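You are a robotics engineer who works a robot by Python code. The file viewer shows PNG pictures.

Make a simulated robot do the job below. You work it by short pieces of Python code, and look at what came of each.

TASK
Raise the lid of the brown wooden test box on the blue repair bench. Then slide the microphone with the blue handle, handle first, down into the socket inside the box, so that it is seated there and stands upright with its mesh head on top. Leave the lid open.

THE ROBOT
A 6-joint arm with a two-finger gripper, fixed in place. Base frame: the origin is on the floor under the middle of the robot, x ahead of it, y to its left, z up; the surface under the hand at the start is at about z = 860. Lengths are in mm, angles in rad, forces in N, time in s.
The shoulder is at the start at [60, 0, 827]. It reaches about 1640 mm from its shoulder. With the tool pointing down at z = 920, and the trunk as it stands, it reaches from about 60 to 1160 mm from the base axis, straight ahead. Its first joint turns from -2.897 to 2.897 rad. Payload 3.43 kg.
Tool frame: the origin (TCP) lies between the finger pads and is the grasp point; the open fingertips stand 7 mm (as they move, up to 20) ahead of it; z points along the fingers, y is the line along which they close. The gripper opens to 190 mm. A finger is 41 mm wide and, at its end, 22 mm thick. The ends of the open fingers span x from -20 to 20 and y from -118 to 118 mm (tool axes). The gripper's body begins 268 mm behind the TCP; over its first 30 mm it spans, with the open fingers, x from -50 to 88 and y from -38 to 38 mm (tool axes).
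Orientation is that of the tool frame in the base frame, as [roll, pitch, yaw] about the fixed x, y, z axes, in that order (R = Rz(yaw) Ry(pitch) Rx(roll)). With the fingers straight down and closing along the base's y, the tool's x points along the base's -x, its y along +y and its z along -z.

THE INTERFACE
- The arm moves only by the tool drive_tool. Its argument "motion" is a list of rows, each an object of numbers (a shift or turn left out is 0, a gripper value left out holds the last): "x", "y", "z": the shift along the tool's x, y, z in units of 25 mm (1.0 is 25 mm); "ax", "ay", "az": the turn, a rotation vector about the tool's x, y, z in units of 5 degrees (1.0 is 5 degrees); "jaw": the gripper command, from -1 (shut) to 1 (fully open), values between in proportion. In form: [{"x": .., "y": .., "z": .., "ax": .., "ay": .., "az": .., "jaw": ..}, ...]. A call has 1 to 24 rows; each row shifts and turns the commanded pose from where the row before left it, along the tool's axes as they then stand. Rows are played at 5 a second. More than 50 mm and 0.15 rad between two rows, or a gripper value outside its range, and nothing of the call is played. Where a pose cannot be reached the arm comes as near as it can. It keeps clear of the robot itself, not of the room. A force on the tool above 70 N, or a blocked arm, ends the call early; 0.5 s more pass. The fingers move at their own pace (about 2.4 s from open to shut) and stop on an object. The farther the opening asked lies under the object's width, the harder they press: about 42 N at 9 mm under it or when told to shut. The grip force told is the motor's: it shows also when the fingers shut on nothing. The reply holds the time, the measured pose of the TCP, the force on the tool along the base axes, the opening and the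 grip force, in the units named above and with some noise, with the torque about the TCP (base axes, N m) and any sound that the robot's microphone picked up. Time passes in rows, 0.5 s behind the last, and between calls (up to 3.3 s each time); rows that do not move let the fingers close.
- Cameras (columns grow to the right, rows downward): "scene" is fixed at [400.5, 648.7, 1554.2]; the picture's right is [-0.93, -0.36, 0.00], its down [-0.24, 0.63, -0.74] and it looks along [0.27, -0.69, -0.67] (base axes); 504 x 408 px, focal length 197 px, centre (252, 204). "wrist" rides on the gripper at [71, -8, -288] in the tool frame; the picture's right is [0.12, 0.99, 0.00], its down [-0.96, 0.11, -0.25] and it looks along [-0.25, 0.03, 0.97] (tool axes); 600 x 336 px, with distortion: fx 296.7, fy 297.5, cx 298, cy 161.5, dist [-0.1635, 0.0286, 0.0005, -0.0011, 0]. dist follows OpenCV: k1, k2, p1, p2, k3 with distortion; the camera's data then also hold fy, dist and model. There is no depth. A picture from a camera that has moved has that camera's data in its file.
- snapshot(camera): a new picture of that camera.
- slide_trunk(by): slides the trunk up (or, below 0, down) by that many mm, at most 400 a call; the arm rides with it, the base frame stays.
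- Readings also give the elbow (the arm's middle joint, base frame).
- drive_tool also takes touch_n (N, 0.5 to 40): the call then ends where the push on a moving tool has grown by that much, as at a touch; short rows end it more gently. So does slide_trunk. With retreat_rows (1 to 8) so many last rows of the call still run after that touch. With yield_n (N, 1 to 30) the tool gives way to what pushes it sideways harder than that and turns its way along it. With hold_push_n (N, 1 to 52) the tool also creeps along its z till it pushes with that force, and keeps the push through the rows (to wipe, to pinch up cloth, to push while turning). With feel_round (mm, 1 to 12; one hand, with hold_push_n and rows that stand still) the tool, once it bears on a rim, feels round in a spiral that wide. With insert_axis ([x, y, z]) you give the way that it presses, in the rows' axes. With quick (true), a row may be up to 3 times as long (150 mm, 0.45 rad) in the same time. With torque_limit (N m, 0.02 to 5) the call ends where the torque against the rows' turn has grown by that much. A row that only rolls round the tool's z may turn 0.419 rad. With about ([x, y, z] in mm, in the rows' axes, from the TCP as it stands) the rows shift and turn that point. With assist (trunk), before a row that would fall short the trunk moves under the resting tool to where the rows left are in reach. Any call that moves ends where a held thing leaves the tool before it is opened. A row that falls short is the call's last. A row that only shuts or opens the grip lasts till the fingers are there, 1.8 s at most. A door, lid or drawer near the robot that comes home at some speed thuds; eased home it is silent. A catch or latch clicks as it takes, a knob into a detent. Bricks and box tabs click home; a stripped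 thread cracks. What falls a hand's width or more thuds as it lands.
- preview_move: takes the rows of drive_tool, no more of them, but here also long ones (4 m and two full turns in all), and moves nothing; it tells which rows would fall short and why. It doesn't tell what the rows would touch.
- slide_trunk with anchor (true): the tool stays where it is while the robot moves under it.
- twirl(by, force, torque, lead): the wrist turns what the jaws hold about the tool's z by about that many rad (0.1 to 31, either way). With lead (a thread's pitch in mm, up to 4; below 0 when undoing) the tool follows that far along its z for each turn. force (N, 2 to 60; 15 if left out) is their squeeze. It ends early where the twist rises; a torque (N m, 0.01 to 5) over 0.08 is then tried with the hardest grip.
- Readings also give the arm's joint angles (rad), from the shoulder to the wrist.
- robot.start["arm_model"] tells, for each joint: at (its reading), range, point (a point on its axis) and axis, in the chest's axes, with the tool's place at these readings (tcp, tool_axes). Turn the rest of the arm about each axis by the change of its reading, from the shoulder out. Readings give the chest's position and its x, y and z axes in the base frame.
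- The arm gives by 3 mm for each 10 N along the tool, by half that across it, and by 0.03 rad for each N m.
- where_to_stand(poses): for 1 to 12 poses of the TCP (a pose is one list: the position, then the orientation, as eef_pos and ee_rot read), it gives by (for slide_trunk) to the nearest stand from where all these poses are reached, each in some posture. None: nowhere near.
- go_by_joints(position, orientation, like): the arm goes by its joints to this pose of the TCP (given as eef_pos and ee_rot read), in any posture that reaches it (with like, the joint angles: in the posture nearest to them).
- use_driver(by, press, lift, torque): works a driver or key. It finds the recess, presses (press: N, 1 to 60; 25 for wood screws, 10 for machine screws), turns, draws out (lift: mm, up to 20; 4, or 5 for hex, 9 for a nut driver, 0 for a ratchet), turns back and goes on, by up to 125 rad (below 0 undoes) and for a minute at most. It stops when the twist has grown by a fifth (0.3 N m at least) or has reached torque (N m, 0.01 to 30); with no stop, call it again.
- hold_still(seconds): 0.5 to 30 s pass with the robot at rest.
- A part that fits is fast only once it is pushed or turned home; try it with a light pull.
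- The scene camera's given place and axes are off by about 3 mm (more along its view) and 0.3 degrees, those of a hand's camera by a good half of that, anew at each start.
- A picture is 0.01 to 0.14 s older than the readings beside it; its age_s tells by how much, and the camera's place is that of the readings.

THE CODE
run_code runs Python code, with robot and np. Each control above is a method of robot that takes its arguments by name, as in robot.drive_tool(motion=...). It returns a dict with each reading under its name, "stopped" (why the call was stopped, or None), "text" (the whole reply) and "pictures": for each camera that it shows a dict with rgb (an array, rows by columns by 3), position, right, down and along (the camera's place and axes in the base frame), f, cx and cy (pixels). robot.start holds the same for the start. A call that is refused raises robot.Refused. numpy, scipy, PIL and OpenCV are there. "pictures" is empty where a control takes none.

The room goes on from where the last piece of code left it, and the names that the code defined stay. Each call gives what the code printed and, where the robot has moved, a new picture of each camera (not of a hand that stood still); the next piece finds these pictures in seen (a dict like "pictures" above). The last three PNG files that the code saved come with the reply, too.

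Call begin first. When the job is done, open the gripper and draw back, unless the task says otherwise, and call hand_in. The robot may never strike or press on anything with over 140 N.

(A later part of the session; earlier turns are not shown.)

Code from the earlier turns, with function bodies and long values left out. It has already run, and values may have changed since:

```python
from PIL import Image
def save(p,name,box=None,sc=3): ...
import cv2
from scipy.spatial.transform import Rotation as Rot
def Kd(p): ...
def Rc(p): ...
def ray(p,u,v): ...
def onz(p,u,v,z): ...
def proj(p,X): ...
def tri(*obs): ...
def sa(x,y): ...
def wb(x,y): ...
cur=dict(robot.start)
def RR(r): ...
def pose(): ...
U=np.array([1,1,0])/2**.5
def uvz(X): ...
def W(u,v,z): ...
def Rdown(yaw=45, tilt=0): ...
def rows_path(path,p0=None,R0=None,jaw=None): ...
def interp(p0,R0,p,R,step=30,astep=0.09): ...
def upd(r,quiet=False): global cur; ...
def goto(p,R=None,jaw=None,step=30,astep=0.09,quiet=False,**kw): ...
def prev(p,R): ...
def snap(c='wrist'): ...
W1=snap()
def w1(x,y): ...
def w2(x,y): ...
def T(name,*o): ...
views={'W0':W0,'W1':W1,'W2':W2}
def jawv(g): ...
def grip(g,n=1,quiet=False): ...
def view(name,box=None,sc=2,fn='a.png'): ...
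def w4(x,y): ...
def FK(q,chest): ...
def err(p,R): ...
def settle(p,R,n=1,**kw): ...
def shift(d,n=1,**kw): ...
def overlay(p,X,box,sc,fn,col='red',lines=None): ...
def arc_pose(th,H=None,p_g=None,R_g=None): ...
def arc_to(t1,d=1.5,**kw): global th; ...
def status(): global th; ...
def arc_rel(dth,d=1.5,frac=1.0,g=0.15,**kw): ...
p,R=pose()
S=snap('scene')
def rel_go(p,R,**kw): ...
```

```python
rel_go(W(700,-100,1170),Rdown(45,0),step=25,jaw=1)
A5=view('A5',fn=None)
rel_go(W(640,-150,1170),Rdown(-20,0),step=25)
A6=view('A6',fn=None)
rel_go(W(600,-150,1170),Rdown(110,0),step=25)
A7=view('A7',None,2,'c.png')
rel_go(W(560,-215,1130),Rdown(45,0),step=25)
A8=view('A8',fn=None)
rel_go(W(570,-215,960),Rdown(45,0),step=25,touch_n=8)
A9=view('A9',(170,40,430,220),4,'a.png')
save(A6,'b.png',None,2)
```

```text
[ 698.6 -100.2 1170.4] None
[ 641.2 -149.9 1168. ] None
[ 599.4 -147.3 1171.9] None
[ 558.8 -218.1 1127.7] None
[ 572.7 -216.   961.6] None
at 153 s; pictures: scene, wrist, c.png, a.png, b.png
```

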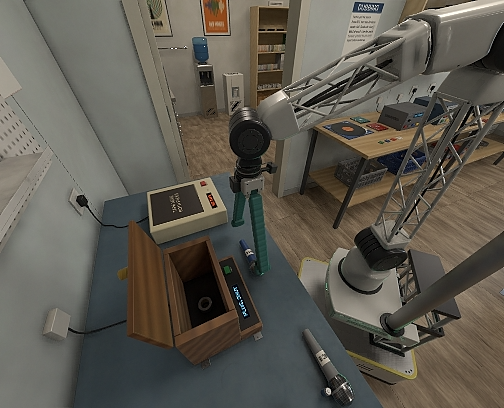

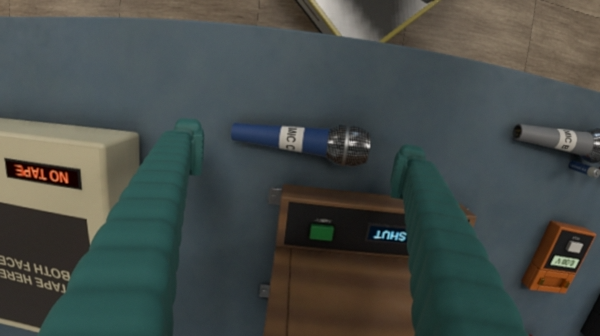

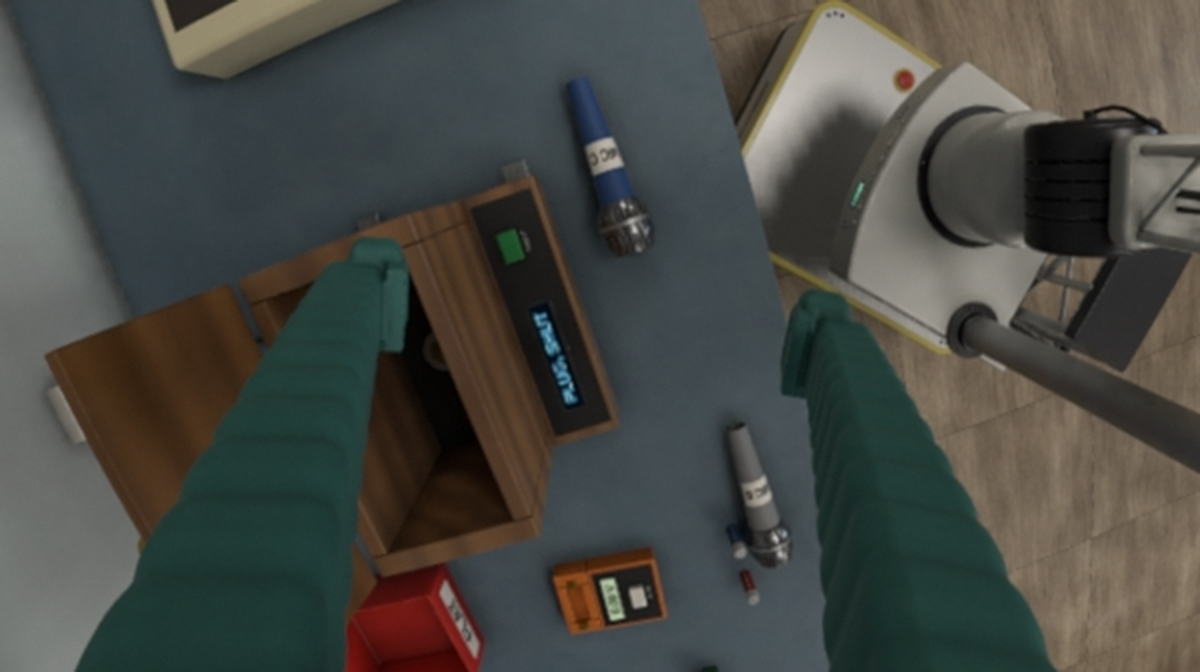

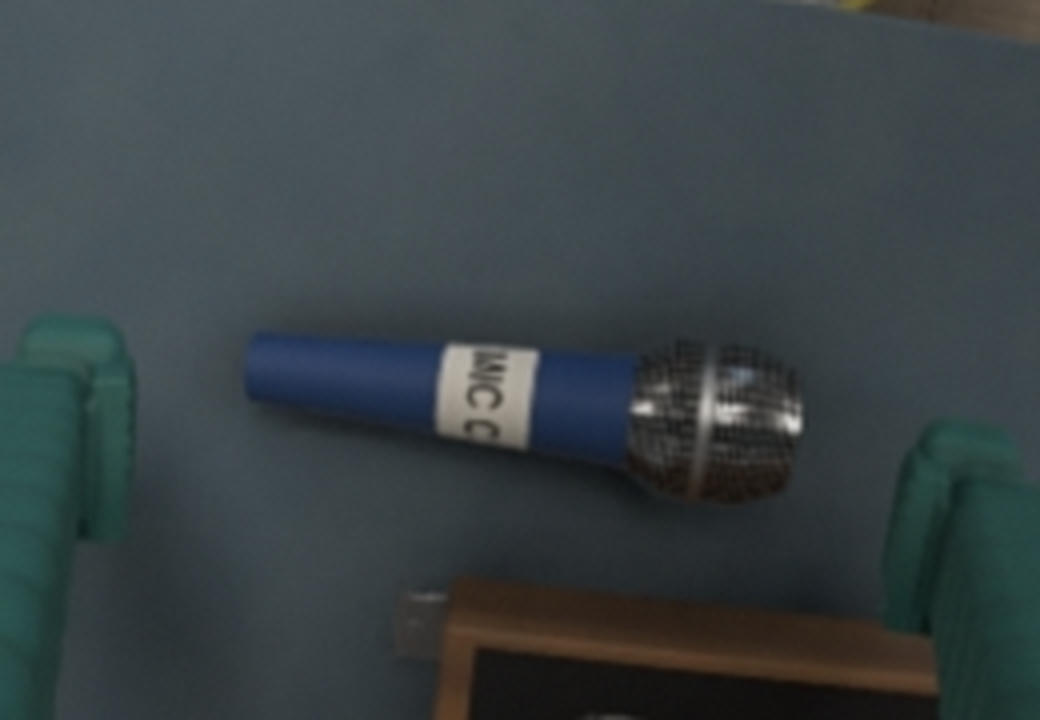

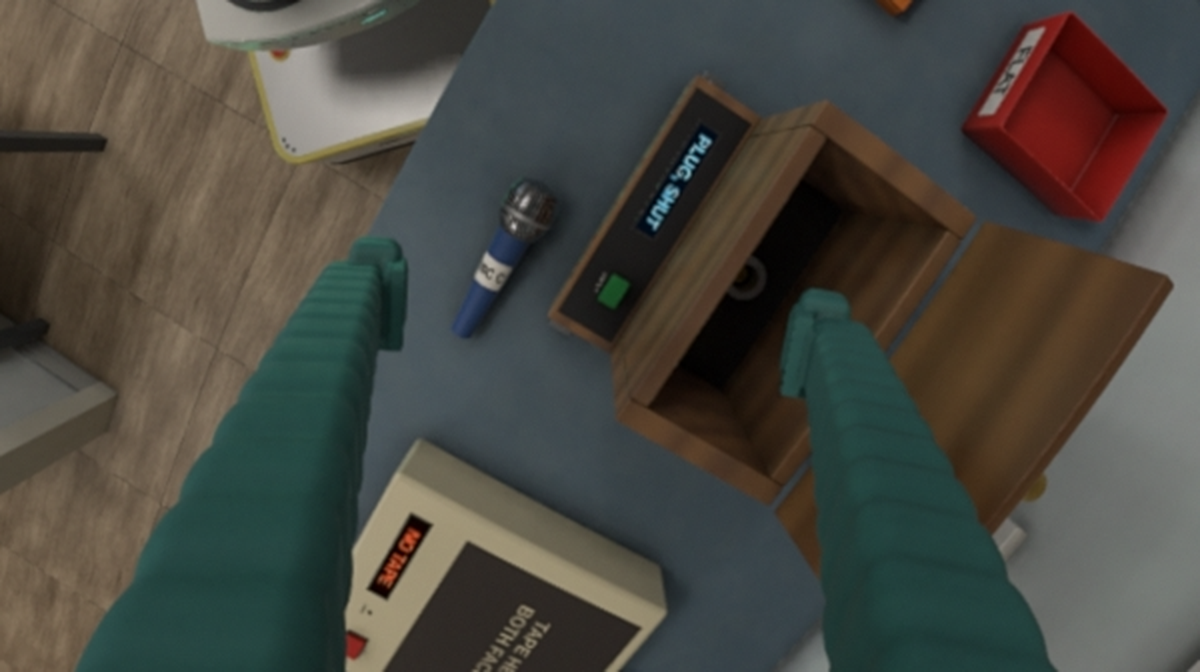

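```python
from scipy.optimize import least_squares
from scipy.sparse import lil_matrix
names=['W1','W2','W4','W8','W9','W10','W11','A1','A2','A3','A4','A5','A6','A7','A8','A9']
sift=cv2.SIFT_create(contrastThreshold=0.02)
feat={}
for n in names:
    im=views[n]['rgb']; g=cv2.cvtColor(im,cv2.COLOR_RGB2GRAY); g=cv2.resize(g,None,fx=2,fy=2,interpolation=cv2.INTER_CUBIC)
    f=im.astype(int); m=((f[...,1]-f[...,0]>12)&(f[...,1]-f[...,2]>-3)&(f[...,1]-f[...,2]<25)&(f[...,1]>1.35*f[...,0])).astype(np.uint8)
    m=cv2.dilate(cv2.morphologyEx(m,cv2.MORPH_OPEN,np.ones((5,5))),np.ones((11,11)))
    k,d=sift.detectAndCompute(g,cv2.resize(255*(1-m),None,fx=2,fy=2,interpolation=cv2.INTER_NEAREST))
    feat[n]=(np.array([x.pt for x in k])/2-.25-.125,d)
par={}
def find(a):
    while par.setdefault(a,a)!=a: a=par[a]
    return a
bf=cv2.BFMatcher()
import itertools
for a,b in itertools.combinations(names,2):
    for m,m2 in bf.knnMatch(feat[a][1],feat[b][1],k=2):
        if m.distance<.7*m2.distance:
            ua,ub=feat[a][0][m.queryIdx],feat[b][0][m.trainIdx]
            try: X,e=tri((views[a],*ua),(views[b],*ub))
            except: continue
            q=uvz(X)
            if max(e)<4 and 820<q[2]<1075 and 400<q[0]<1200: par[find((a,m.queryIdx))]=find((b,m.trainIdx))
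tr={}
for k in list(par): tr.setdefault(find(k),[]).append(k)
tracks=[];X0=[]
for t in tr.values():
    if len(t)>=3 and len({a for a,_ in t})==len(t):
        X,e=tri(*[(views[a],*feat[a][0][i]) for a,i in t])
        if max(e)<6: tracks.append([(a,feat[a][0][i]) for a,i in t]);X0.append(X)
print(len(tracks),{n:sum(any(a==n for a,_ in t) for t in tracks) for n in names})
oi=np.array([names.index(a) for t in tracks for a,_ in t]); pj=np.array([j for j,t in enumerate(tracks) for _ in t]); ouv=np.array([u for t in tracks for _,u in t])
K,dd=Kd(W1)
def orth(R): u,_,v=np.linalg.svd(R); return u@v
Cs=np.array([views[n]['position'] for n in names]); Rs=np.array([orth(Rc(views[n])) for n in names]); nv=len(names)
def res(x):
    he=x[:6]; dv=x[6:6+6*nv].reshape(-1,6); X=x[6+6*nv:].reshape(-1,3)
    R=Rs@Rot.from_rotvec((he[3:]+dv[:,3:])/1000).as_matrix(); C=Cs+np.einsum('nij,nj->ni',Rs,he[:3]+dv[:,:3])
    Xc=np.einsum('nji,nj->ni',R[oi],X[pj]-C[oi])
    uv=cv2.projectPoints(Xc,np.zeros(3),np.zeros(3),K,dd)[0][:,0]
    return np.concatenate([((uv-ouv)/.4).ravel(),he/np.array([2,2,2,3.5,3.5,3.5]),(dv/np.array([.7,.7,.7,1.2,1.2,1.2])).ravel()])
x0=np.concatenate([np.zeros(6+6*nv),np.ravel(X0)]); no=len(oi)
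Sp=lil_matrix((2*no+6+6*nv,len(x0)),dtype=int)
for i in range(no):
    Sp[2*i:2*i+2,:6]=1;Sp[2*i:2*i+2,6+6*oi[i]:12+6*oi[i]]=1;Sp[2*i:2*i+2,6+6*nv+3*pj[i]:9+6*nv+3*pj[i]]=1
for i in range(6+6*nv): Sp[2*no+i,i]=1
sol=least_squares(res,x0,jac_sparsity=Sp,loss='soft_l1',x_scale='jac',max_nfev=60)
print('he',sol.x[:6]); print(dict(zip(names,np.round(sol.x[6:6+6*nv].reshape(-1,6),1).tolist())))
print('med px',np.median(abs(res(x0)[:2*no]))*.4,np.median(abs(sol.fun[:2*no]))*.4)
```

```text
564 {'W1': 269, 'W2': 135, 'W4': 21, 'W8': 41, 'W9': 170, 'W10': 176, 'W11': 191, 'A1': 281, 'A2': 307, 'A3': 217, 'A4': 250, 'A5': 313, 'A6': 182, 'A7': 139, 'A8': 173, 'A9': 143}
he [ 0.2  0.9  2.4 -1.4 -1.5 -1.1]
{'W1': [0.3, 0.3, -0.9, 1.7, 0.8, 0.1], 'W2': [-0.5, 0.1, 0.4, -0.1, -0.2, 0.3], 'W4': [-0.0, 0.1, -0.2, -0.2, 0.7, -0.2], 'W8': [-0.4, -0.3, -0.0, 0.3, -0.8, 0.1], 'W9': [0.1, -0.3, -0.0, -2.0, -2.4, 1.2], 'W10': [0.3, 1.5, -1.3, -0.7, 0.6, -0.5], 'W11': [0.1, -0.7, 1.2, -0.7, -0.5, -0.1], 'A1': [0.9, 0.5, 1.5, -0.0, 1.6, -0.3], 'A2': [-0.6, -0.2, -0.2, -0.1, -0.6, 1.0], 'A3': [0.8, -1.0, 0.2, -0.8, -1.0, 0.9], 'A4': [-0.7, -0.7, -0.3, 0.2, 1.0, 2.0], 'A5': [-0.5, 0.4, 0.2, 1.6, -1.0, 0.1], 'A6': [-0.1, 0.5, 0.9, 0.5, -0.2, -1.0], 'A7': [-0.1, 0.7, -0.8, 0.3, 0.2, -0.7], 'A8': [0.1, -0.0, -0.4, 0.5, 0.3, -0.9], 'A9': [0.7, -0.4, 0.4, -0.5, 0.4, -1.4]}
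med px 0.4154041830906081 0.11374545908225286
at 153 s; pictures: none, as the robot has not moved
```

```python
he=sol.x[:6].copy(); dv=sol.x[6:6+6*nv].reshape(-1,6)
def corr(p,d=np.zeros(6)):
    q=dict(p); R0=orth(Rc(p)); R=R0@Rot.from_rotvec((he[3:]+d[3:])/1000).as_matrix()
    q['position']=np.array(p['position'])+R0@(he[:3]+d[:3]); q['right'],q['down'],q['along']=R.T; return q
C={n:corr(views[n],dv[i]) for i,n in enumerate(names)}
from scipy.ndimage import map_coordinates,gaussian_filter
from scipy.optimize import minimize
def samp(p,X,ch=None):
    uv=proj(p,X); g=p['rgb'].astype(float); g=g.mean(2) if ch is None else g@np.array(ch)
    return map_coordinates(g,[uv[:,1],uv[:,0]],order=3,mode='nearest')
a=np.linspace(0,2*np.pi,60,endpoint=False)
def circ(c,r): return np.array([W(c[0]+r*np.cos(t),c[1]+r*np.sin(t),c[2]) for t in a])
sv=['W9','W10','W11','A1','A2','A3','A4','A5']
X,e=tri((C['A1'],200+503/5-.5,20+489/5-.5),(C['A3'],625/2-.5,239/2-.5),(C['A4'],575/2-.5,233/2-.5),(C['W9'],130+529/3-.5,240/3-.5),(C['W10'],130+528/3-.5,149/3-.5)); print(uvz(X),e)
c0=uvz(X)
def cost(x): return -sum((samp(C[n],circ(x[:3],x[3]-1.2))-samp(C[n],circ(x[:3],x[3]+1.2))).mean() for n in sv)
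o=minimize(cost,[*c0,21],method='Nelder-Mead',options=dict(initial_simplex=np.array([*c0,21])+np.vstack([np.zeros(4),np.diag([1,1,4,1])]),xatol=.05,fatol=.01)); print('outer',o.x)
sock=o.x[:3]
for n in ['A1','W9']: print([ (r,round(samp(C[n],circ(sock,r)).mean())) for r in range(6,26)])
ims=[]
for n in sv:
    uv=proj(C[n],W(*sock))[0]; b=(int(uv[0])-22,int(uv[1])-22,int(uv[0])+22,int(uv[1])+22)
    q=dict(C[n]); q['rgb']=np.clip(q['rgb'].astype(float)*3.5,0,255).astype(np.uint8)
    overlay(q,circ(sock,o.x[3])[::5],b,7,'t.png'); ims.append(np.array(Image.open('t.png')))
Image.fromarray(np.vstack([np.hstack(ims[:4]),np.hstack(ims[4:])])).save('a.png')
import os; os.remove('t.png')
ims=[]
for n in ['A9','A8','A6','A7']:
    uv=proj(C[n],W(568,-215,880))[0]; h=85 if n=='A9' else 60; b=(int(uv[0])-h,int(uv[1])-h,int(uv[0])+h,int(uv[1])+h); print(n,b)
    ims.append(np.array(Image.fromarray(C[n]['rgb']).crop(b).resize((600,600),Image.LANCZOS)))
Image.fromarray(np.vstack([np.hstack(ims[:2]),np.hstack(ims[2:])])).save('b.png')
```

```text
[ 774.4 -100.1  901. ] [0.1, 0.4, 0.6, 0.1, 0.6]
outer [ 774.6 -100.1  904.1   21.3]
[(6, 13), (7, 11), (8, 8), (9, 6), (10, 4), (11, 6), (12, 11), (13, 19), (14, 26), (15, 31), (16, 33), (17, 34), (18, 34), (19, 32), (20, 29), (21, 20), (22, 11), (23, 4), (24, 1), (25, 2)]
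[(6, 10), (7, 9), (8, 8), (9, 7), (10, 6), (11, 7), (12, 12), (13, 20), (14, 27), (15, 32), (16, 35), (17, 35), (18, 35), (19, 33), (20, 28), (21, 20), (22, 11), (23, 4), (24, 2), (25, 1)]
A9 (214, 53, 384, 223)
A8 (239, 69, 359, 189)
A6 (188, 70, 308, 190)
A7 (243, 22, 363, 142)
at 153 s; pictures: a.png, b.png
```

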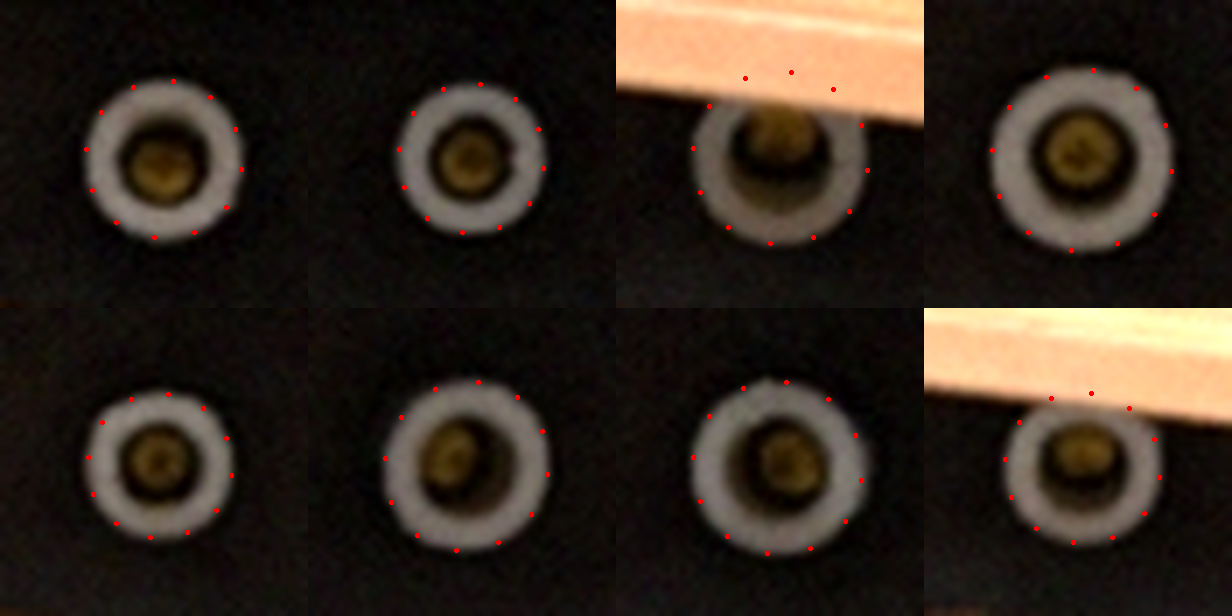

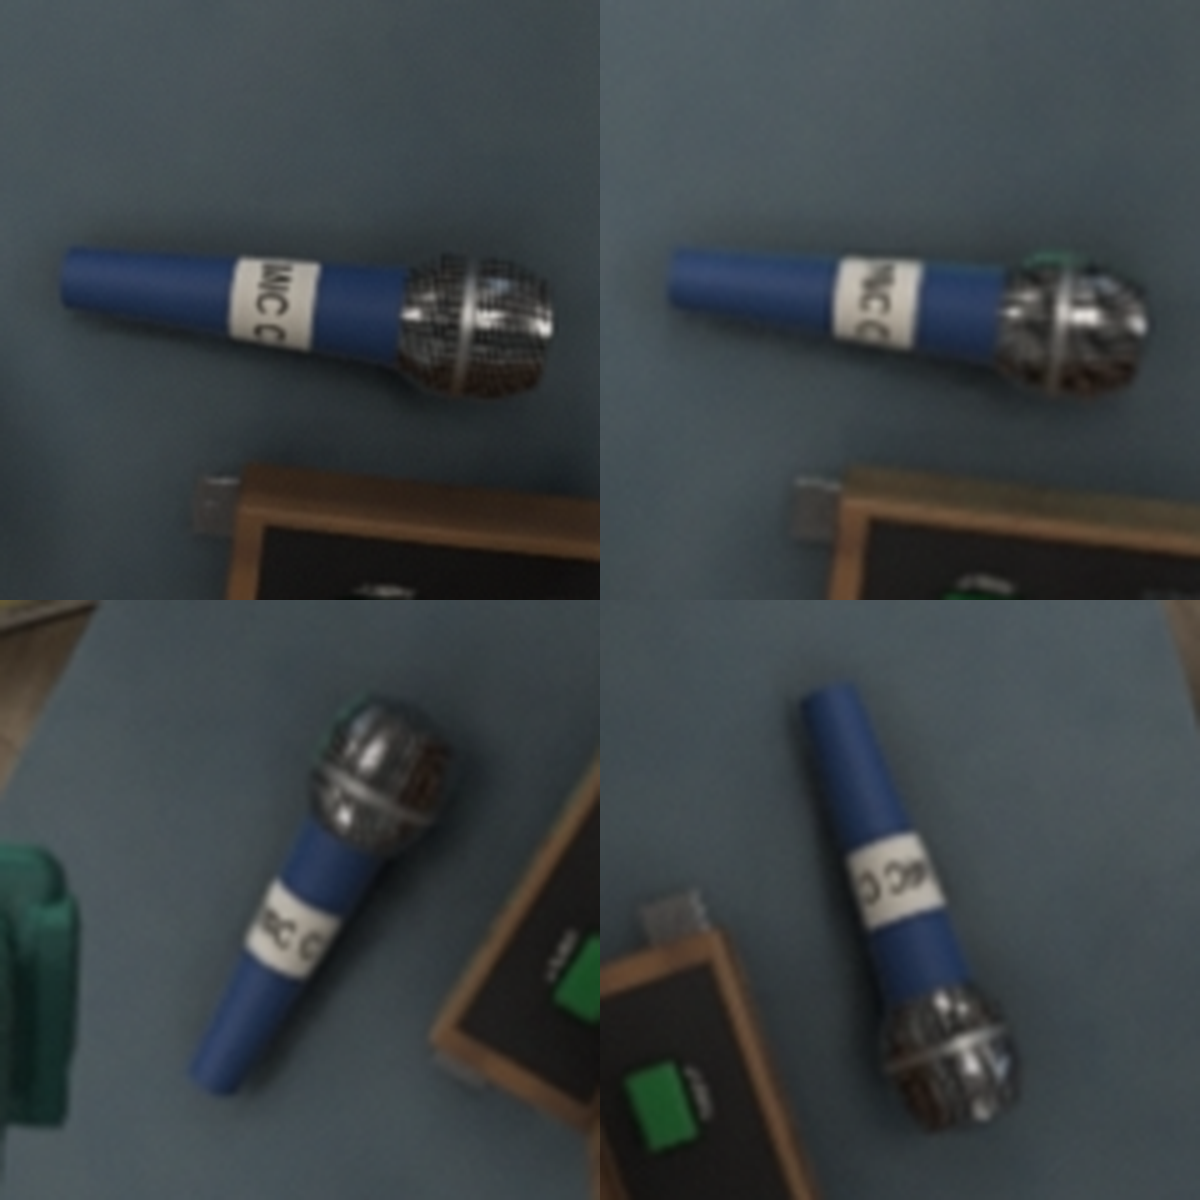

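```python
def m4(n,x,y):
    b={'A9':(214,53,170,0,0),'A8':(239,69,120,600,0),'A6':(188,70,120,0,600),'A7':(243,22,120,600,600)}[n]
    return (C[n],b[0]+(x-b[3])*b[2]/600-.5,b[1]+(y-b[4])*b[2]/600-.5)
tail=T('tail',m4('A9',64,277),m4('A8',671,279),m4('A6',213,1084),m4('A7',829,692))
ring=T('ring mid',m4('A9',465,326),m4('A8',1060,326),m4('A6',375,793),m4('A7',945,1048))
for nm,x,y in [('tail a',68,248),('tail b',66,306),('neck a',408,268),('neck b',396,362),('ring a',474,254),('ring b',458,397),('top',552,335),('lab a',238,257),('lab b',320,262)]:
    print(nm,uvz(onz(*m4('A9',x,y),872 if 'tail' in nm else 882)))
def sk(i,x,y):
    n=sv[i]; uv=proj(C[n],W(*sock))[0]; return (C[n],int(uv[0])-22+(x-308*(i%4))/7-.5,int(uv[1])-22+(y-308*(i//4))/7-.5)
T('brass',sk(0,162,170),sk(1,470,160),sk(3,1081,153),sk(4,159,462),sk(5,447,461),sk(6,791,461),sk(7,1084,446))
def v2(n,x,y): return (C[n],x/2-.5,y/2-.5)
def w9(x,y): return (C['W9'],130+x/3-.5,y/3-.5)
T('in FR',w9(317,54),v2('A3',522,166),v2('A4',370,149),v2('A6',650,405))
T('in FL',w9(783,112),v2('A3',851,209),v2('A4',722,186),v2('A6',828,141))
T('in BL',w9(752,345),v2('A6',944,231))
T('out FR',w9(281,22),v2('A3',488,135),v2('A4',343,124),v2('A6',617,419))
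T('lid top R',v2('A3',473,568),v2('A4',186,473))
T('lid top L',v2('A3',966,531),v2('A4',729,591),v2('A6',1172,285))
T('panel FR',v2('A3',493,54),v2('A4',446,57),v2('A6',548,316),v2('A7',533,178))
T('grey tail',v2('A7',737,425),(C['A9'],516,131))
T('bat1',v2('A7',740,551),v2('A3',955,59),v2('A4',988,28))
T('bat2',v2('A7',753,599),v2('A3',1003,75),v2('A4',1067,45))
T('eraser corner',v2('A6',420,440),(C['A9'],107,136))
T('eraser corner b',v2('A6',666,612),v2('A7',226,78),v2('A4',270,310))
```

```text
tail [ 570.1 -301.2  871.7] [0.9, 0.5, 0.8, 1.3]
ring mid [ 568.4 -160.1  891.1] [1.9, 0.8, 2.0, 0.8]
tail a [ 559.3 -301.4  872. ]
tail b [ 580.4 -300.6  872. ]
neck a [ 550.7 -180.4  882. ]
neck b [ 584.5 -179.8  882. ]
ring a [ 542.9 -158.1  882. ]
ring b [ 594.6 -155.7  882. ]
top [ 567.9 -125.7  882. ]
lab a [ 554.  -239.7  882. ]
lab b [ 552.4 -211.2  882. ]
brass [ 774.7 -100.1  882.4] [0.1, 0.6, 0.3, 0.3, 1.3, 0.4, 1.0]
in FR [ 720.6 -208.7 1062.5] [0.7, 0.6, 0.4, 1.5]
in FL [ 720.     7.8 1066.2] [0.5, 0.7, 1.2, 0.7]
in BL [ 829.     8.7 1061.3] [0.9, 0.9]
out FR [ 706.2 -229.1 1061.9] [0.7, 1.1, 0.5, 0.7]
lid top R [ 878.8 -228.4 1205.1] [0.4, 0.4]
lid top L [ 876.3   28.4 1206. ] [0.7, 1.2, 1.3]
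panel FR [ 635.5 -228.   908.4] [0.4, 0.6, 0.7, 1.1]
grey tail [518.4  83.3 873.5] [0.6, 0.6]
bat1 [554.4 219.6 904.1] [0.7, 0.7, 0.1]
bat2 [554.  292.  903.3] [0.9, 0.4, 1.3]
eraser corner [ 584.6 -418.9  926.5] [17.9, 17.9]
eraser corner b [ 888.5 -415.7  922.5] [30.7, 14.0, 21.2]
at 153 s; pictures: none, as the robot has not moved
```

```python
def P6(p,R): return list(map(float,p))+list(map(float,Rot.from_matrix(R).as_euler('xyz')))
al=60
Rp=Rdown(135,-al); print(uvz(Rp[:,0])*100,uvz(Rp[:,2])*100)
rel_go(W(560,-180,1040),Rdown(45,0),step=25,jaw=jawv(64))
def prev_path(wps):
    p0,R0=pose(); path=[];p,R=p0,R0
    k=24//len(wps)
    for q,Q in wps:
        rv=Rot.from_matrix(R.T@Q).as_rotvec()
        path+=[(p+(q-p)*i/k,R@Rot.from_rotvec(rv*i/k).as_matrix()) for i in range(1,k+1)]; p,R=q,Q
    print(robot.preview_move(motion=rows_path(path,p0,R0))['text'])
prev_path([(W(560,-150,1000),Rdown(135,0)),(W(565,-130,960),Rp),(W(569,-155,894),Rp),(W(560,-155,1100),Rp),(W(560,-155,1150),Rdown(135,25)),(W(600,-100,1280),Rdown(45,25)),(W(775,-100,1280),Rdown(45,25)),(W(775,-100,1030),Rdown(45,25))])
print(robot.where_to_stand(poses=[P6(W(569,-155,894),Rp),P6(W(775,-100,1030),Rdown(45,25))])['text'])
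print(cur['joint angles'],cur['trunk travel left (down, up)'])
```

```text
[ -0.  -50.   86.6] [ -0.  -86.6 -50. ]
[ 561.4 -176.8 1041.4] None
would fall short: row 6, 7, 8, 9, 10, 11, 12 (row 6: the arm would meet the robot's body; short by 10.0 mm and 0.244 rad; another posture of the arm reaches the last pose; with assist the robot looks for a place from which the rows are in reach)
by: 0.0
[-0.538, -0.021, 0.0, 1.888, -0.009, 1.278, -0.244] [-227.0, 13.0]
at 155 s; pictures: scene, wrist
```

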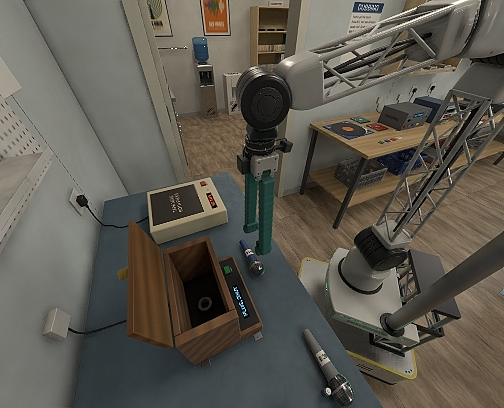

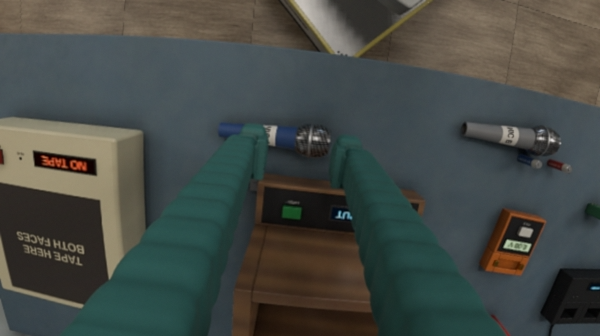

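```python
for al in (35,40,45,50,55,60,65):
    Rp=Rdown(135,-al); print(al,end=' ')
    prev_path([(W(560,-150,1000),Rdown(135,0)),(W(569,-155,960),Rp),(W(569,-155,894),Rp),(W(569,-155,893),Rp)])
```

```text
35 every row is in reach
40 every row is in reach
45 every row is in reach
50 would fall short: row 13, 14, 15, 16, 17, 18, 19, 20, 21, 22, 23, 24 (row 13: the arm would meet the robot's body; short by 9.0 mm and 0.017 rad; the last pose is in reach with the trunk moved by -100.0 mm; with assist the robot looks for a place from which the rows are in reach)
55 would fall short: row 12, 13, 14, 15, 16, 17, 18, 19, 20, 21, 22, 23, 24 (row 12: the arm would meet the robot's body; short by 4.0 mm and 0.105 rad; the last pose is in reach with the trunk moved by -200.0 mm; with assist the robot looks for a place from which the rows are in reach)
60 would fall short: row 12, 13, 14, 15, 16, 17, 18, 19, 20, 21, 22, 23, 24 (row 12: the arm would meet the robot's body; short by 8.0 mm and 0.192 rad; another posture of the arm reaches the last pose; with assist the robot looks for a place from which the rows are in reach)
65 would fall short: row 11, 12, 13, 14, 15, 16, 17, 18, 19, 20, 21, 22, 23, 24 (row 11: the arm would meet the robot's body; short by 4.0 mm and 0.087 rad; another posture of the arm reaches the last pose; with assist the robot looks for a place from which the rows are in reach)
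at 155 s; pictures: scene, wrist
```

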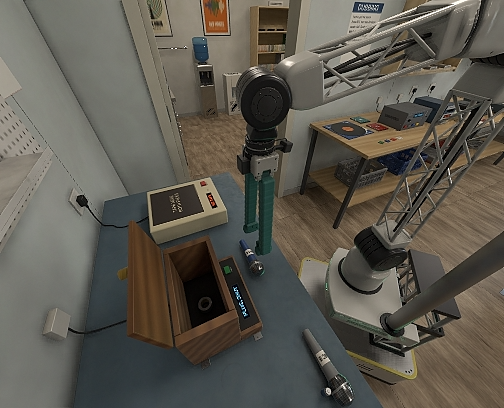

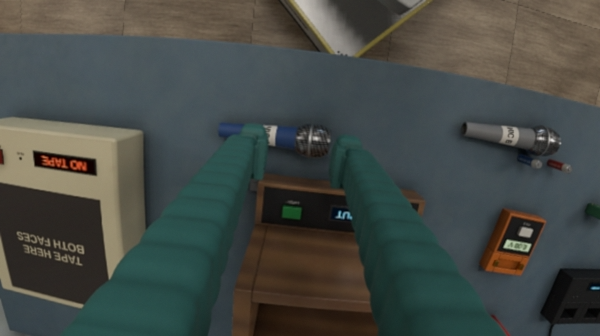

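```python
rel_go(W(560,-150,1250),Rdown(45,20),step=30)
prev(W(740,-20,1470),Rdown(45,50))
rel_go(W(740,-20,1470),Rdown(45,50),step=30)
S1=dict(snap('scene')); S1['pose']=pose()
uv=proj(S1,pose()[0])[0]; print(uv)
save(S1,'a.png',(int(uv[0])-60,max(0,int(uv[1])-90),int(uv[0])+120,int(uv[1])+60),6)
save(S1,'b.png',(110,200,370,408),4)
F1=view('F1',(220,100,380,210),7,'c.png')
```

```text
[ 557.1 -150.5 1247.9] None
every row is in reach
[ 740.6  -20.9 1472.1] None
[170.5 141.1]
at 161 s; pictures: scene, wrist, a.png, b.png, c.png
```

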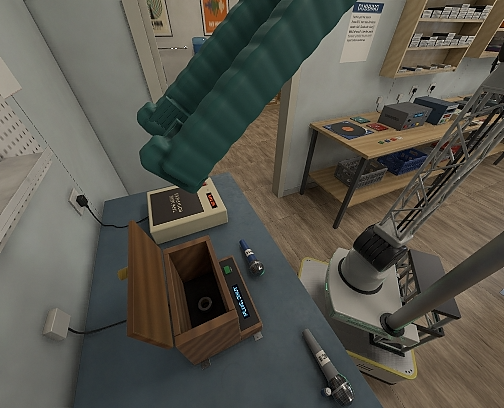

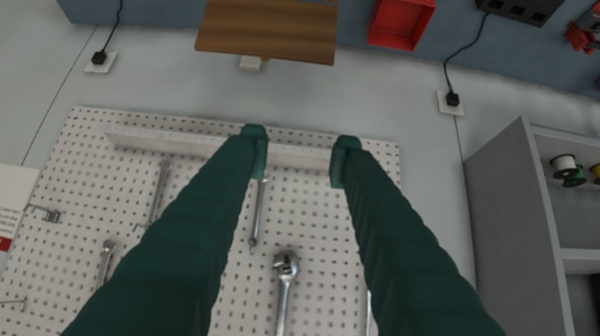

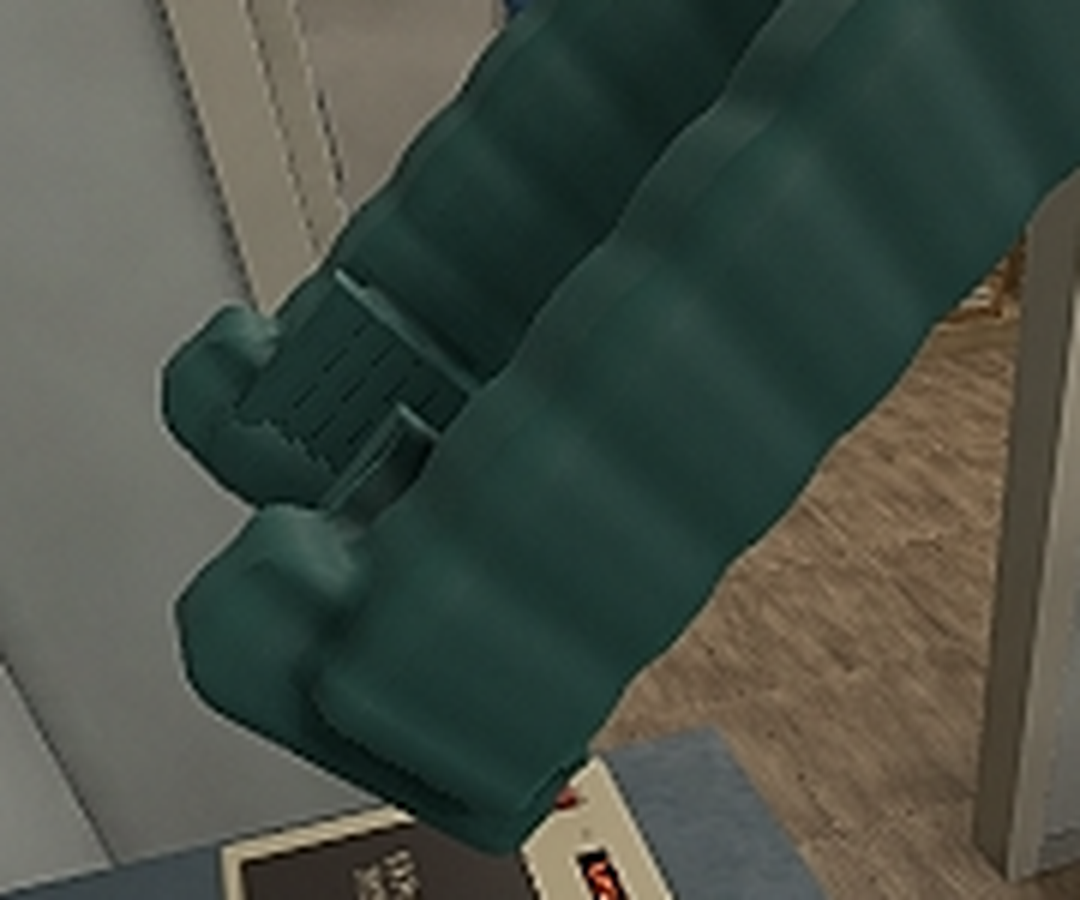

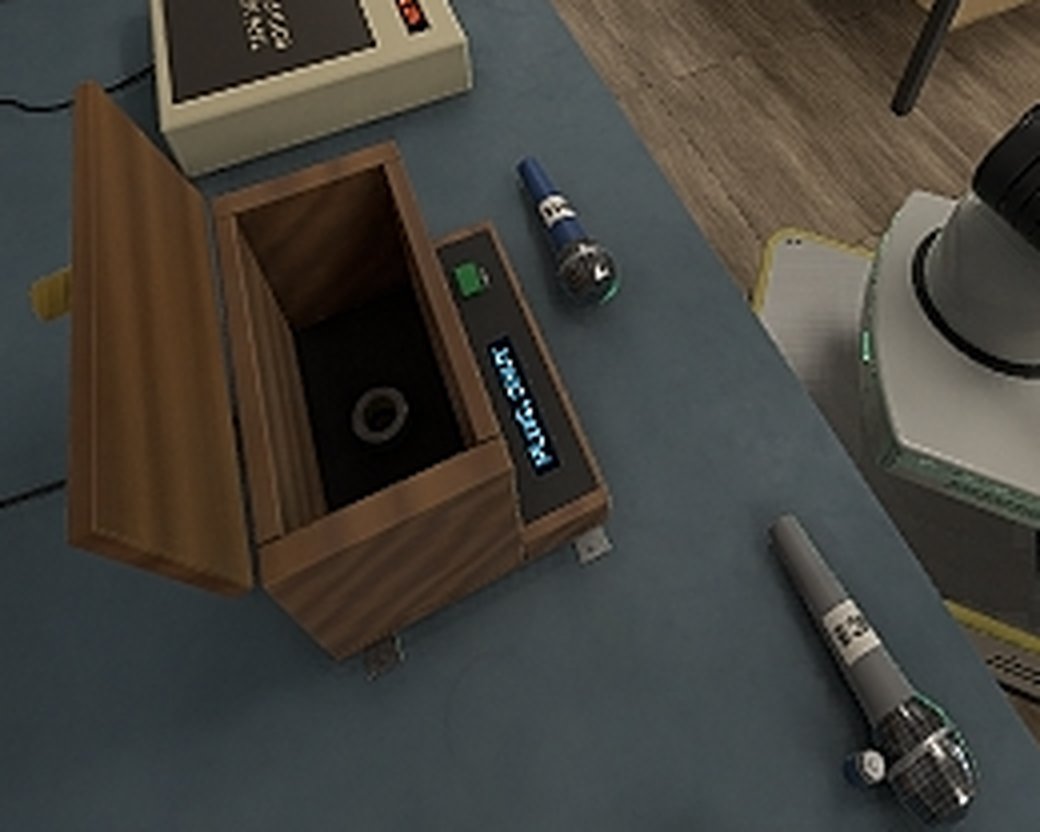

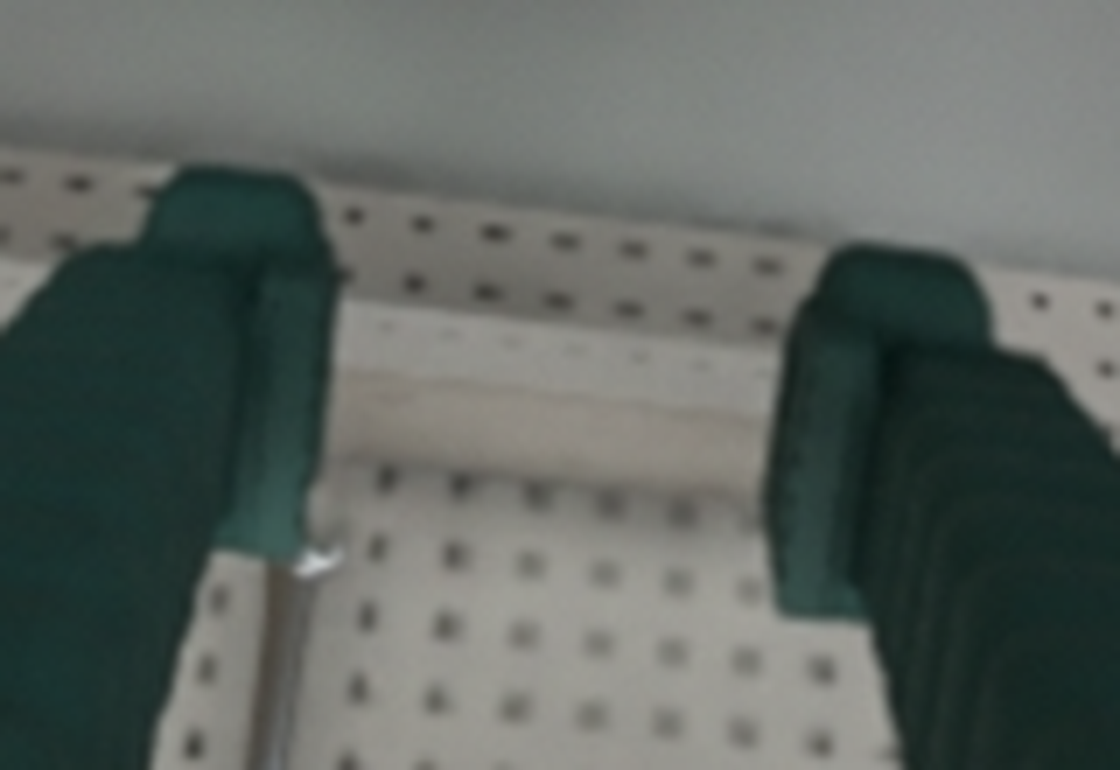

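```python
def sb(x,y): return (110+x/4-.5,200+y/4-.5)
PP=[((774.6,-100.1,903),sb(380,415)),((720.4,-208.7,1062.5),sb(384,163)),((720.2,8.3,1062.5),sb(476,443)),((705,-229,1062.5),sb(396,141)),((829,8.5,1062.5),sb(285,533)),
((635.5,-228,908.4),sb(493,222)),((570.1,-301.2,871.7),sb(525,163)),((518.4,83.3,873.5),sb(780,523)),((554.4,219.6,904.1),sb(873,767)),((878.8,-228.4,1205.1),sb(79,82)),((876.3,28.4,1206),sb(69,542))]
def adj(p,x):
    q=dict(p); R=orth(Rc(p))@Rot.from_rotvec(x[3:]/1000).as_matrix(); q['position']=p['position']+x[:3]; q['right'],q['down'],q['along']=R.T; return q
XW=np.array([W(*a) for a,_ in PP]); UV=np.array([b for _,b in PP])
o=least_squares(lambda x: np.r_[((proj(adj(S1,x),XW)-UV)/.5).ravel(),x/np.array([4,4,5,6,6,6])],np.zeros(6),loss='soft_l1')
sx=o.x; print(sx, (proj(adj(S1,sx),XW)-UV).T)
SC=adj(S1,sx); p,R=S1['pose']
def sa6(x,y): return (110+x/6-.5,51+y/6-.5)
def on_y(cam,uv,y,p,R):
    o,r=ray(cam,*uv); o=R.T@(o-p); r=R.T@r; return o+r*(y-o[1])/r[1]
for nm,xy,y in [('far pad back top',(340,274),-32),('near pad back top',(402,408),32),('far pad front',(238,405),-32),('far cap top back',(235,308),-48),('far cap top front',(163,385),-48),('near cap top back',(272,506),42),('near cap top front',(178,610),48),('near cap bottom',(505,855),55),('near shaft end top',(315,690),66),('near shaft end bot',(500,820),66),('shaft bot',(830,445),66),('shaft top',(625,270),66),('shaft top in',(610,235),44)]:
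    print(nm,on_y(SC,sa6(*xy),y,p,R))
F1c=corr(F1)
def f1(x,y): return (F1c,220+x/7-.5,100+y/7-.5)
for nm,a,b in [('far pad back top',(340,274),(303,560)),('near pad back top',(402,408),(778,614))]:
    X,e=tri((SC,*sa6(*a)),f1(*b)); print(nm,R.T@(X-p),e)
def on_zt(cam,uv,z,p,R):
    o,r=ray(cam,*uv); o=R.T@(o-p); r=R.T@r; return o+r*(z-o[2])/r[2]
for nm,xy,z in [('cap top L',(240,166),12),('cap out L',(145,230),12),('shaft corner L',(70,256),8),('cap top R',(900,246),12),('cap out R',(990,320),12),('shaft corner R',(1045,362),8),('pad L',(334,280),-10),('pad R',(785,340),-10)]:
    print(nm,on_zt(F1c,f1(*xy)[1:],z,p,R))
```

```text
[ -5.    3.2   0.3 -10.1   5.4  -3.7] [[ 0.1 -0.2 -0.1  0.  -0.4 -0.3  0.9  0.2  0.  -0.7  0.9]
 [-0.2  0.6  0.7 -0.3  0.3 -0.5  0.  -1.   0.8  0.2 -0.7]]
far pad back top [-14.2 -32.  -25.1]
near pad back top [-13.2  32.  -24.7]
far pad front [-14.2 -32.    3.3]
far cap top back [-20.  -48.   -6.7]
far cap top front [-21.6 -48.   12.3]
near cap top back [-20.6  42.   -6.4]
near cap top front [-23.1  48.    9.5]
near cap bottom [29.6 55.  14.5]
near shaft end top [-11.5  66.    2.4]
near shaft end bot [18.3 66.   5.3]
shaft bot [ 16.7  66.  -60.5]
shaft top [-15.1  66.  -56.6]
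shaft top in [-11.1  44.  -58.8]
far pad back top [-14.7 -30.3 -25.4] [0.2, 0.2]
near pad back top [-14.2  33.  -25.1] [0.7, 0.7]
cap top L [ 30.4 -48.1  12. ]
cap out L [ 19.5 -61.1  12. ]
shaft corner L [ 15.2 -70.9   8. ]
cap top R [30.3 47.9 12. ]
cap out R [21.2 62.9 12. ]
shaft corner R [16.8 71.1  8. ]
pad L [ 19.6 -31.1 -10. ]
pad R [ 18.8  30.3 -10. ]
at 161 s; pictures: none, as the robot has not moved
```

```python
rel_go(W(560,-150,1250),Rdown(45,20),step=30)
rel_go(W(560,-205,1060),Rdown(135,0),step=25)
upd(robot.slide_trunk(by=-220,anchor=True))
for (u,v) in [(555,-215),(555,-245),(545,-275)]:
  for al in (60,65,70):
    Rp=Rdown(135,-al); print(u,v,al,end=' ')
    prev_path([(W(u,v,960),Rp),(W(u,v,889),Rp),(W(u,v,1100),Rp),(W(u,v,1150),Rdown(135,20))])
upd(robot.hold_still(seconds=.5),True)
B1=view('B1',None,2,'a.png')
```

```text
[ 558.4 -150.3 1250.4] None
[ 560.6 -206.5 1057.5] None
t 172.9 uvz [ 561.  -205.9 1059.6] F(uvz) [-0.4  0.   0.2] T [0.01, 0.04, -0.04] gap 63.9 0.1 stop None
    joint angles: [-0.476, -0.002, 0.0, 1.405, 0.003, 1.738, -1.887]
555 -215 60 would fall short: row 24 (row 24: joint 5 at its end (1 is at the shoulder); short by 5.0 mm and 0.105 rad; the last pose is in reach with the trunk moved by 50.0 mm; with assist the robot looks for a place from which the rows are in reach)
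555 -215 65 would fall short: row 24 (row 24: joint 5 at its end (1 is at the shoulder); short by 5.0 mm and 0.105 rad; the last pose is in reach with the trunk moved by 50.0 mm; with assist the robot looks for a place from which the rows are in reach)
555 -215 70 would fall short: row 11, 12, 24 (row 11: the arm would meet the robot's body; short by 11.0 mm and 0.0 rad; the last pose is in reach with the trunk moved by 50.0 mm; with assist the robot looks for a place from which the rows are in reach)
555 -245 60 would fall short: row 24 (row 24: joint 5 at its end (1 is at the shoulder); short by 7.0 mm and 0.122 rad; the last pose is in reach with the trunk moved by 50.0 mm; with assist the robot looks for a place from which the rows are in reach)
555 -245 65 would fall short: row 24 (row 24: joint 5 at its end (1 is at the shoulder); short by 7.0 mm and 0.122 rad; the last pose is in reach with the trunk moved by 50.0 mm; with assist the robot looks for a place from which the rows are in reach)
555 -245 70 would fall short: row 24 (row 24: joint 5 at its end (1 is at the shoulder); short by 6.0 mm and 0.14 rad; the last pose is in reach with the trunk moved by 50.0 mm; with assist the robot looks for a place from which the rows are in reach)
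545 -275 60 would fall short: row 24 (row 24: joint 5 at its end (1 is at the shoulder); short by 7.0 mm and 0.175 rad; the last pose is in reach with the trunk moved by 50.0 mm; with assist the robot looks for a place from which the rows are in reach)
545 -275 65 would fall short: row 24 (row 24: joint 5 at its end (1 is at the shoulder); short by 7.0 mm and 0.157 rad; the last pose is in reach with the trunk moved by 50.0 mm; with assist the robot looks for a place from which the rows are in reach)
545 -275 70 would fall short: row 24 (row 24: joint 5 at its end (1 is at the shoulder); short by 7.0 mm and 0.157 rad; the last pose is in reach with the trunk moved by 50.0 mm; with assist the robot looks for a place from which the rows are in reach)
at 173 s; pictures: scene, wrist, a.png
```

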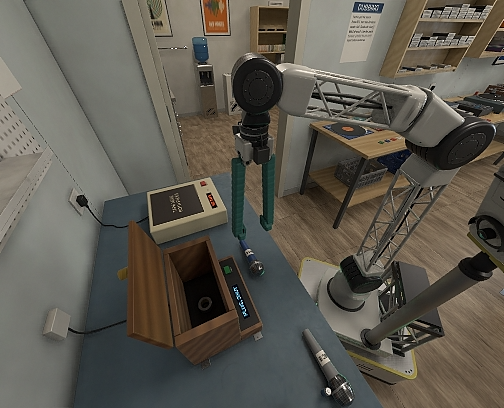

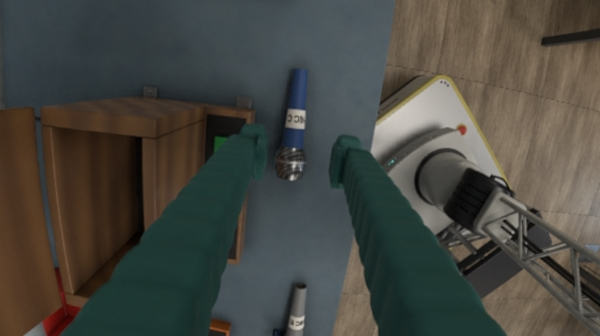

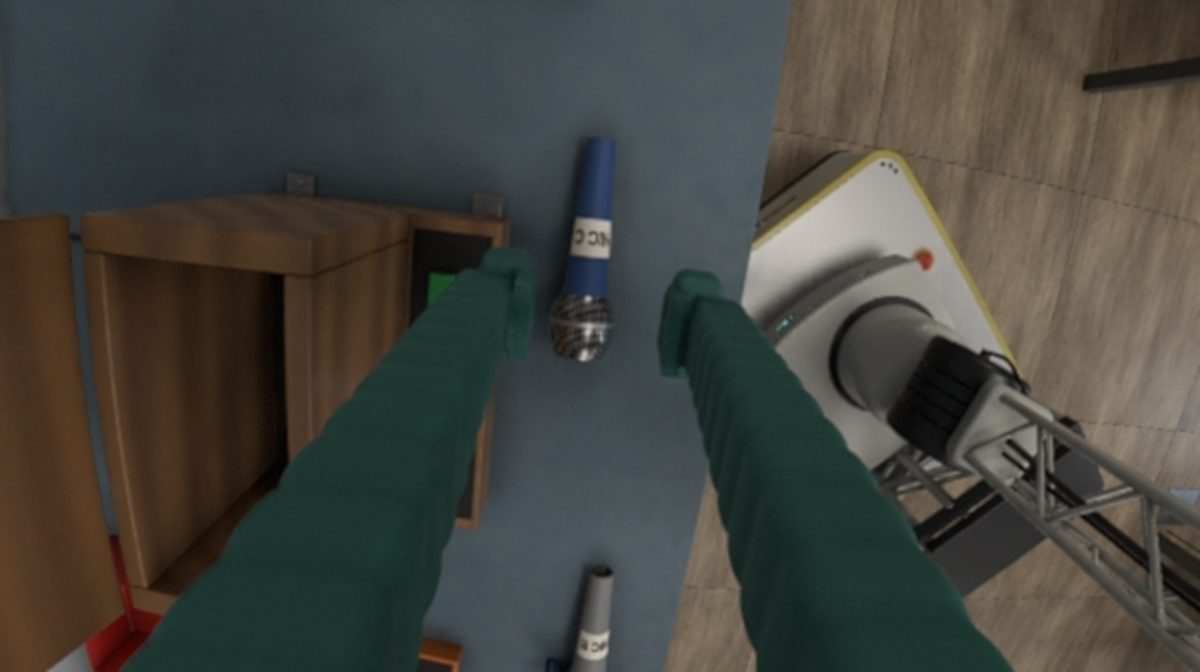

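```python
Rt=Rdown(135,0)
rel_go(W(568.5,-208,945),Rt,step=25,jaw=jawv(44))
settle(W(568.5,-208,945),Rt)
B2=view('B2',fn=None); p,R=pose()
X=[W(570-1.5*s_,-301.2+146*s_,871.7+13.5*s_) for s_ in np.linspace(0,1.2,7)]+[W(635.5,v,908.4) for v in range(-228,-100,20)]
overlay(corr(B2),X,(220,40,380,220),5,'a.png')
```

```text
[ 567.8 -211.4  944.8] None
err uvz [0.2 0.3 1.6] rot [-0.1  0.4  0. ]
at 176 s; pictures: scene, wrist, a.png
```

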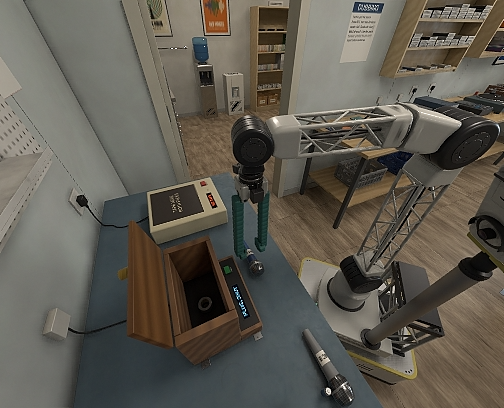

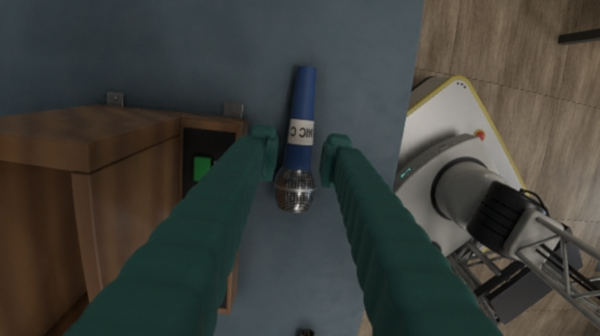

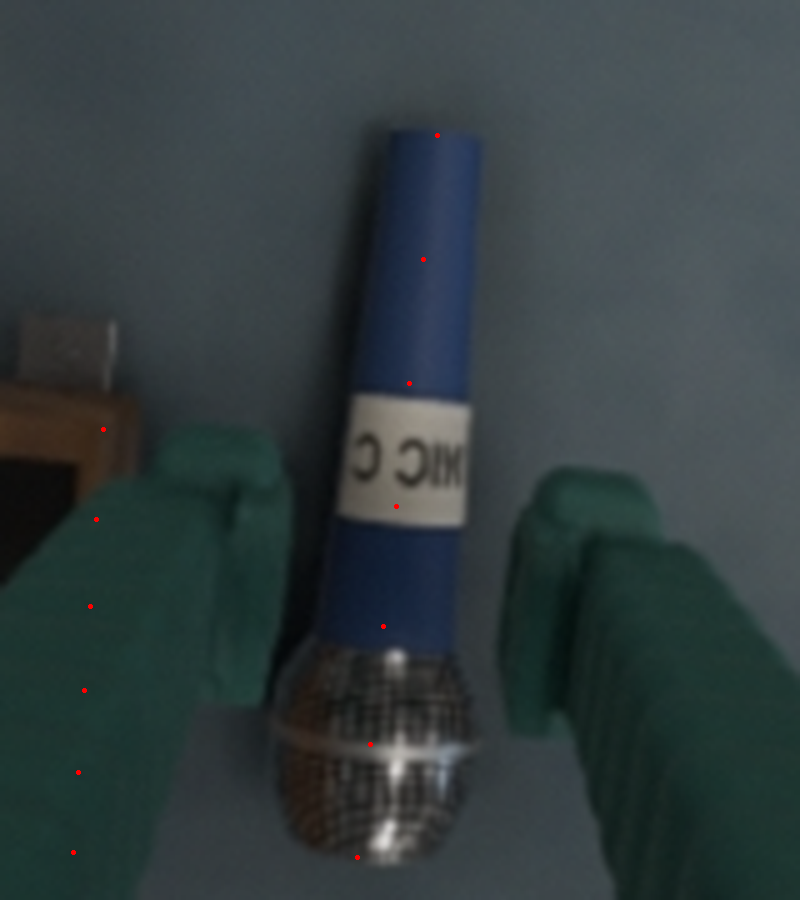

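```python
def mf(): 
    upd(robot.hold_still(seconds=.6),True); f=uvz(cur['mean force']); print('   at',uvz(cur['eef_pos']),'F',f,'T',np.round(uvz(cur['wrist_torque']),2).tolist(),'gap',cur['finger_gap'],cur['gripper_force']); return f
shift((0,0,-50),5,touch_n=4); mf()
if not cur['stopped']:
    shift((0,0,-24),8,touch_n=4); mf()
B3=view('B3',(220,40,380,220),5)
```

```text
t 178.6 uvz [ 568.2 -204.2  895. ] F(uvz) [ 0.6 -0.6  0. ] T [0.06, 0.03, 0.02] gap 43.9 0.1 stop None
    joint angles: [-0.49, -0.016, 0.0, 1.742, -0.005, 1.415, -1.864]
    joints allow a turn about the tool's z of: [4.887, -1.047]
   at [ 568.2 -204.2  895.3] F [-0.  -0.  -0.4] T [0.02, 0.02, -0.01] gap 43.9 0.1
t 181.1 uvz [ 568.7 -204.2  879.1] F(uvz) [ 0.6 -0.4  0.4] T [0.01, -0.05, 0.02] gap 43.9 0.1 stop stopped in row 7: the force on the tool changed by as much as was asked; the commanded pose now lies on the row's line, as far along as the tool got
    joint angles: [-0.49, -0.016, 0.0, 1.772, -0.005, 1.384, -1.862]
    joints allow a turn about the tool's z of: [4.887, -1.047]
    stopped in row 7: the force on the tool changed by as much as was asked; the commanded pose now lies on the row's line, as far along as the tool got
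   at [ 568.7 -204.2  879.2] F [-0.1 -0.5  0.9] T [-0.01, -0.01, 0.01] gap 43.9 0.1
at 182 s; pictures: scene, wrist, a.png
```

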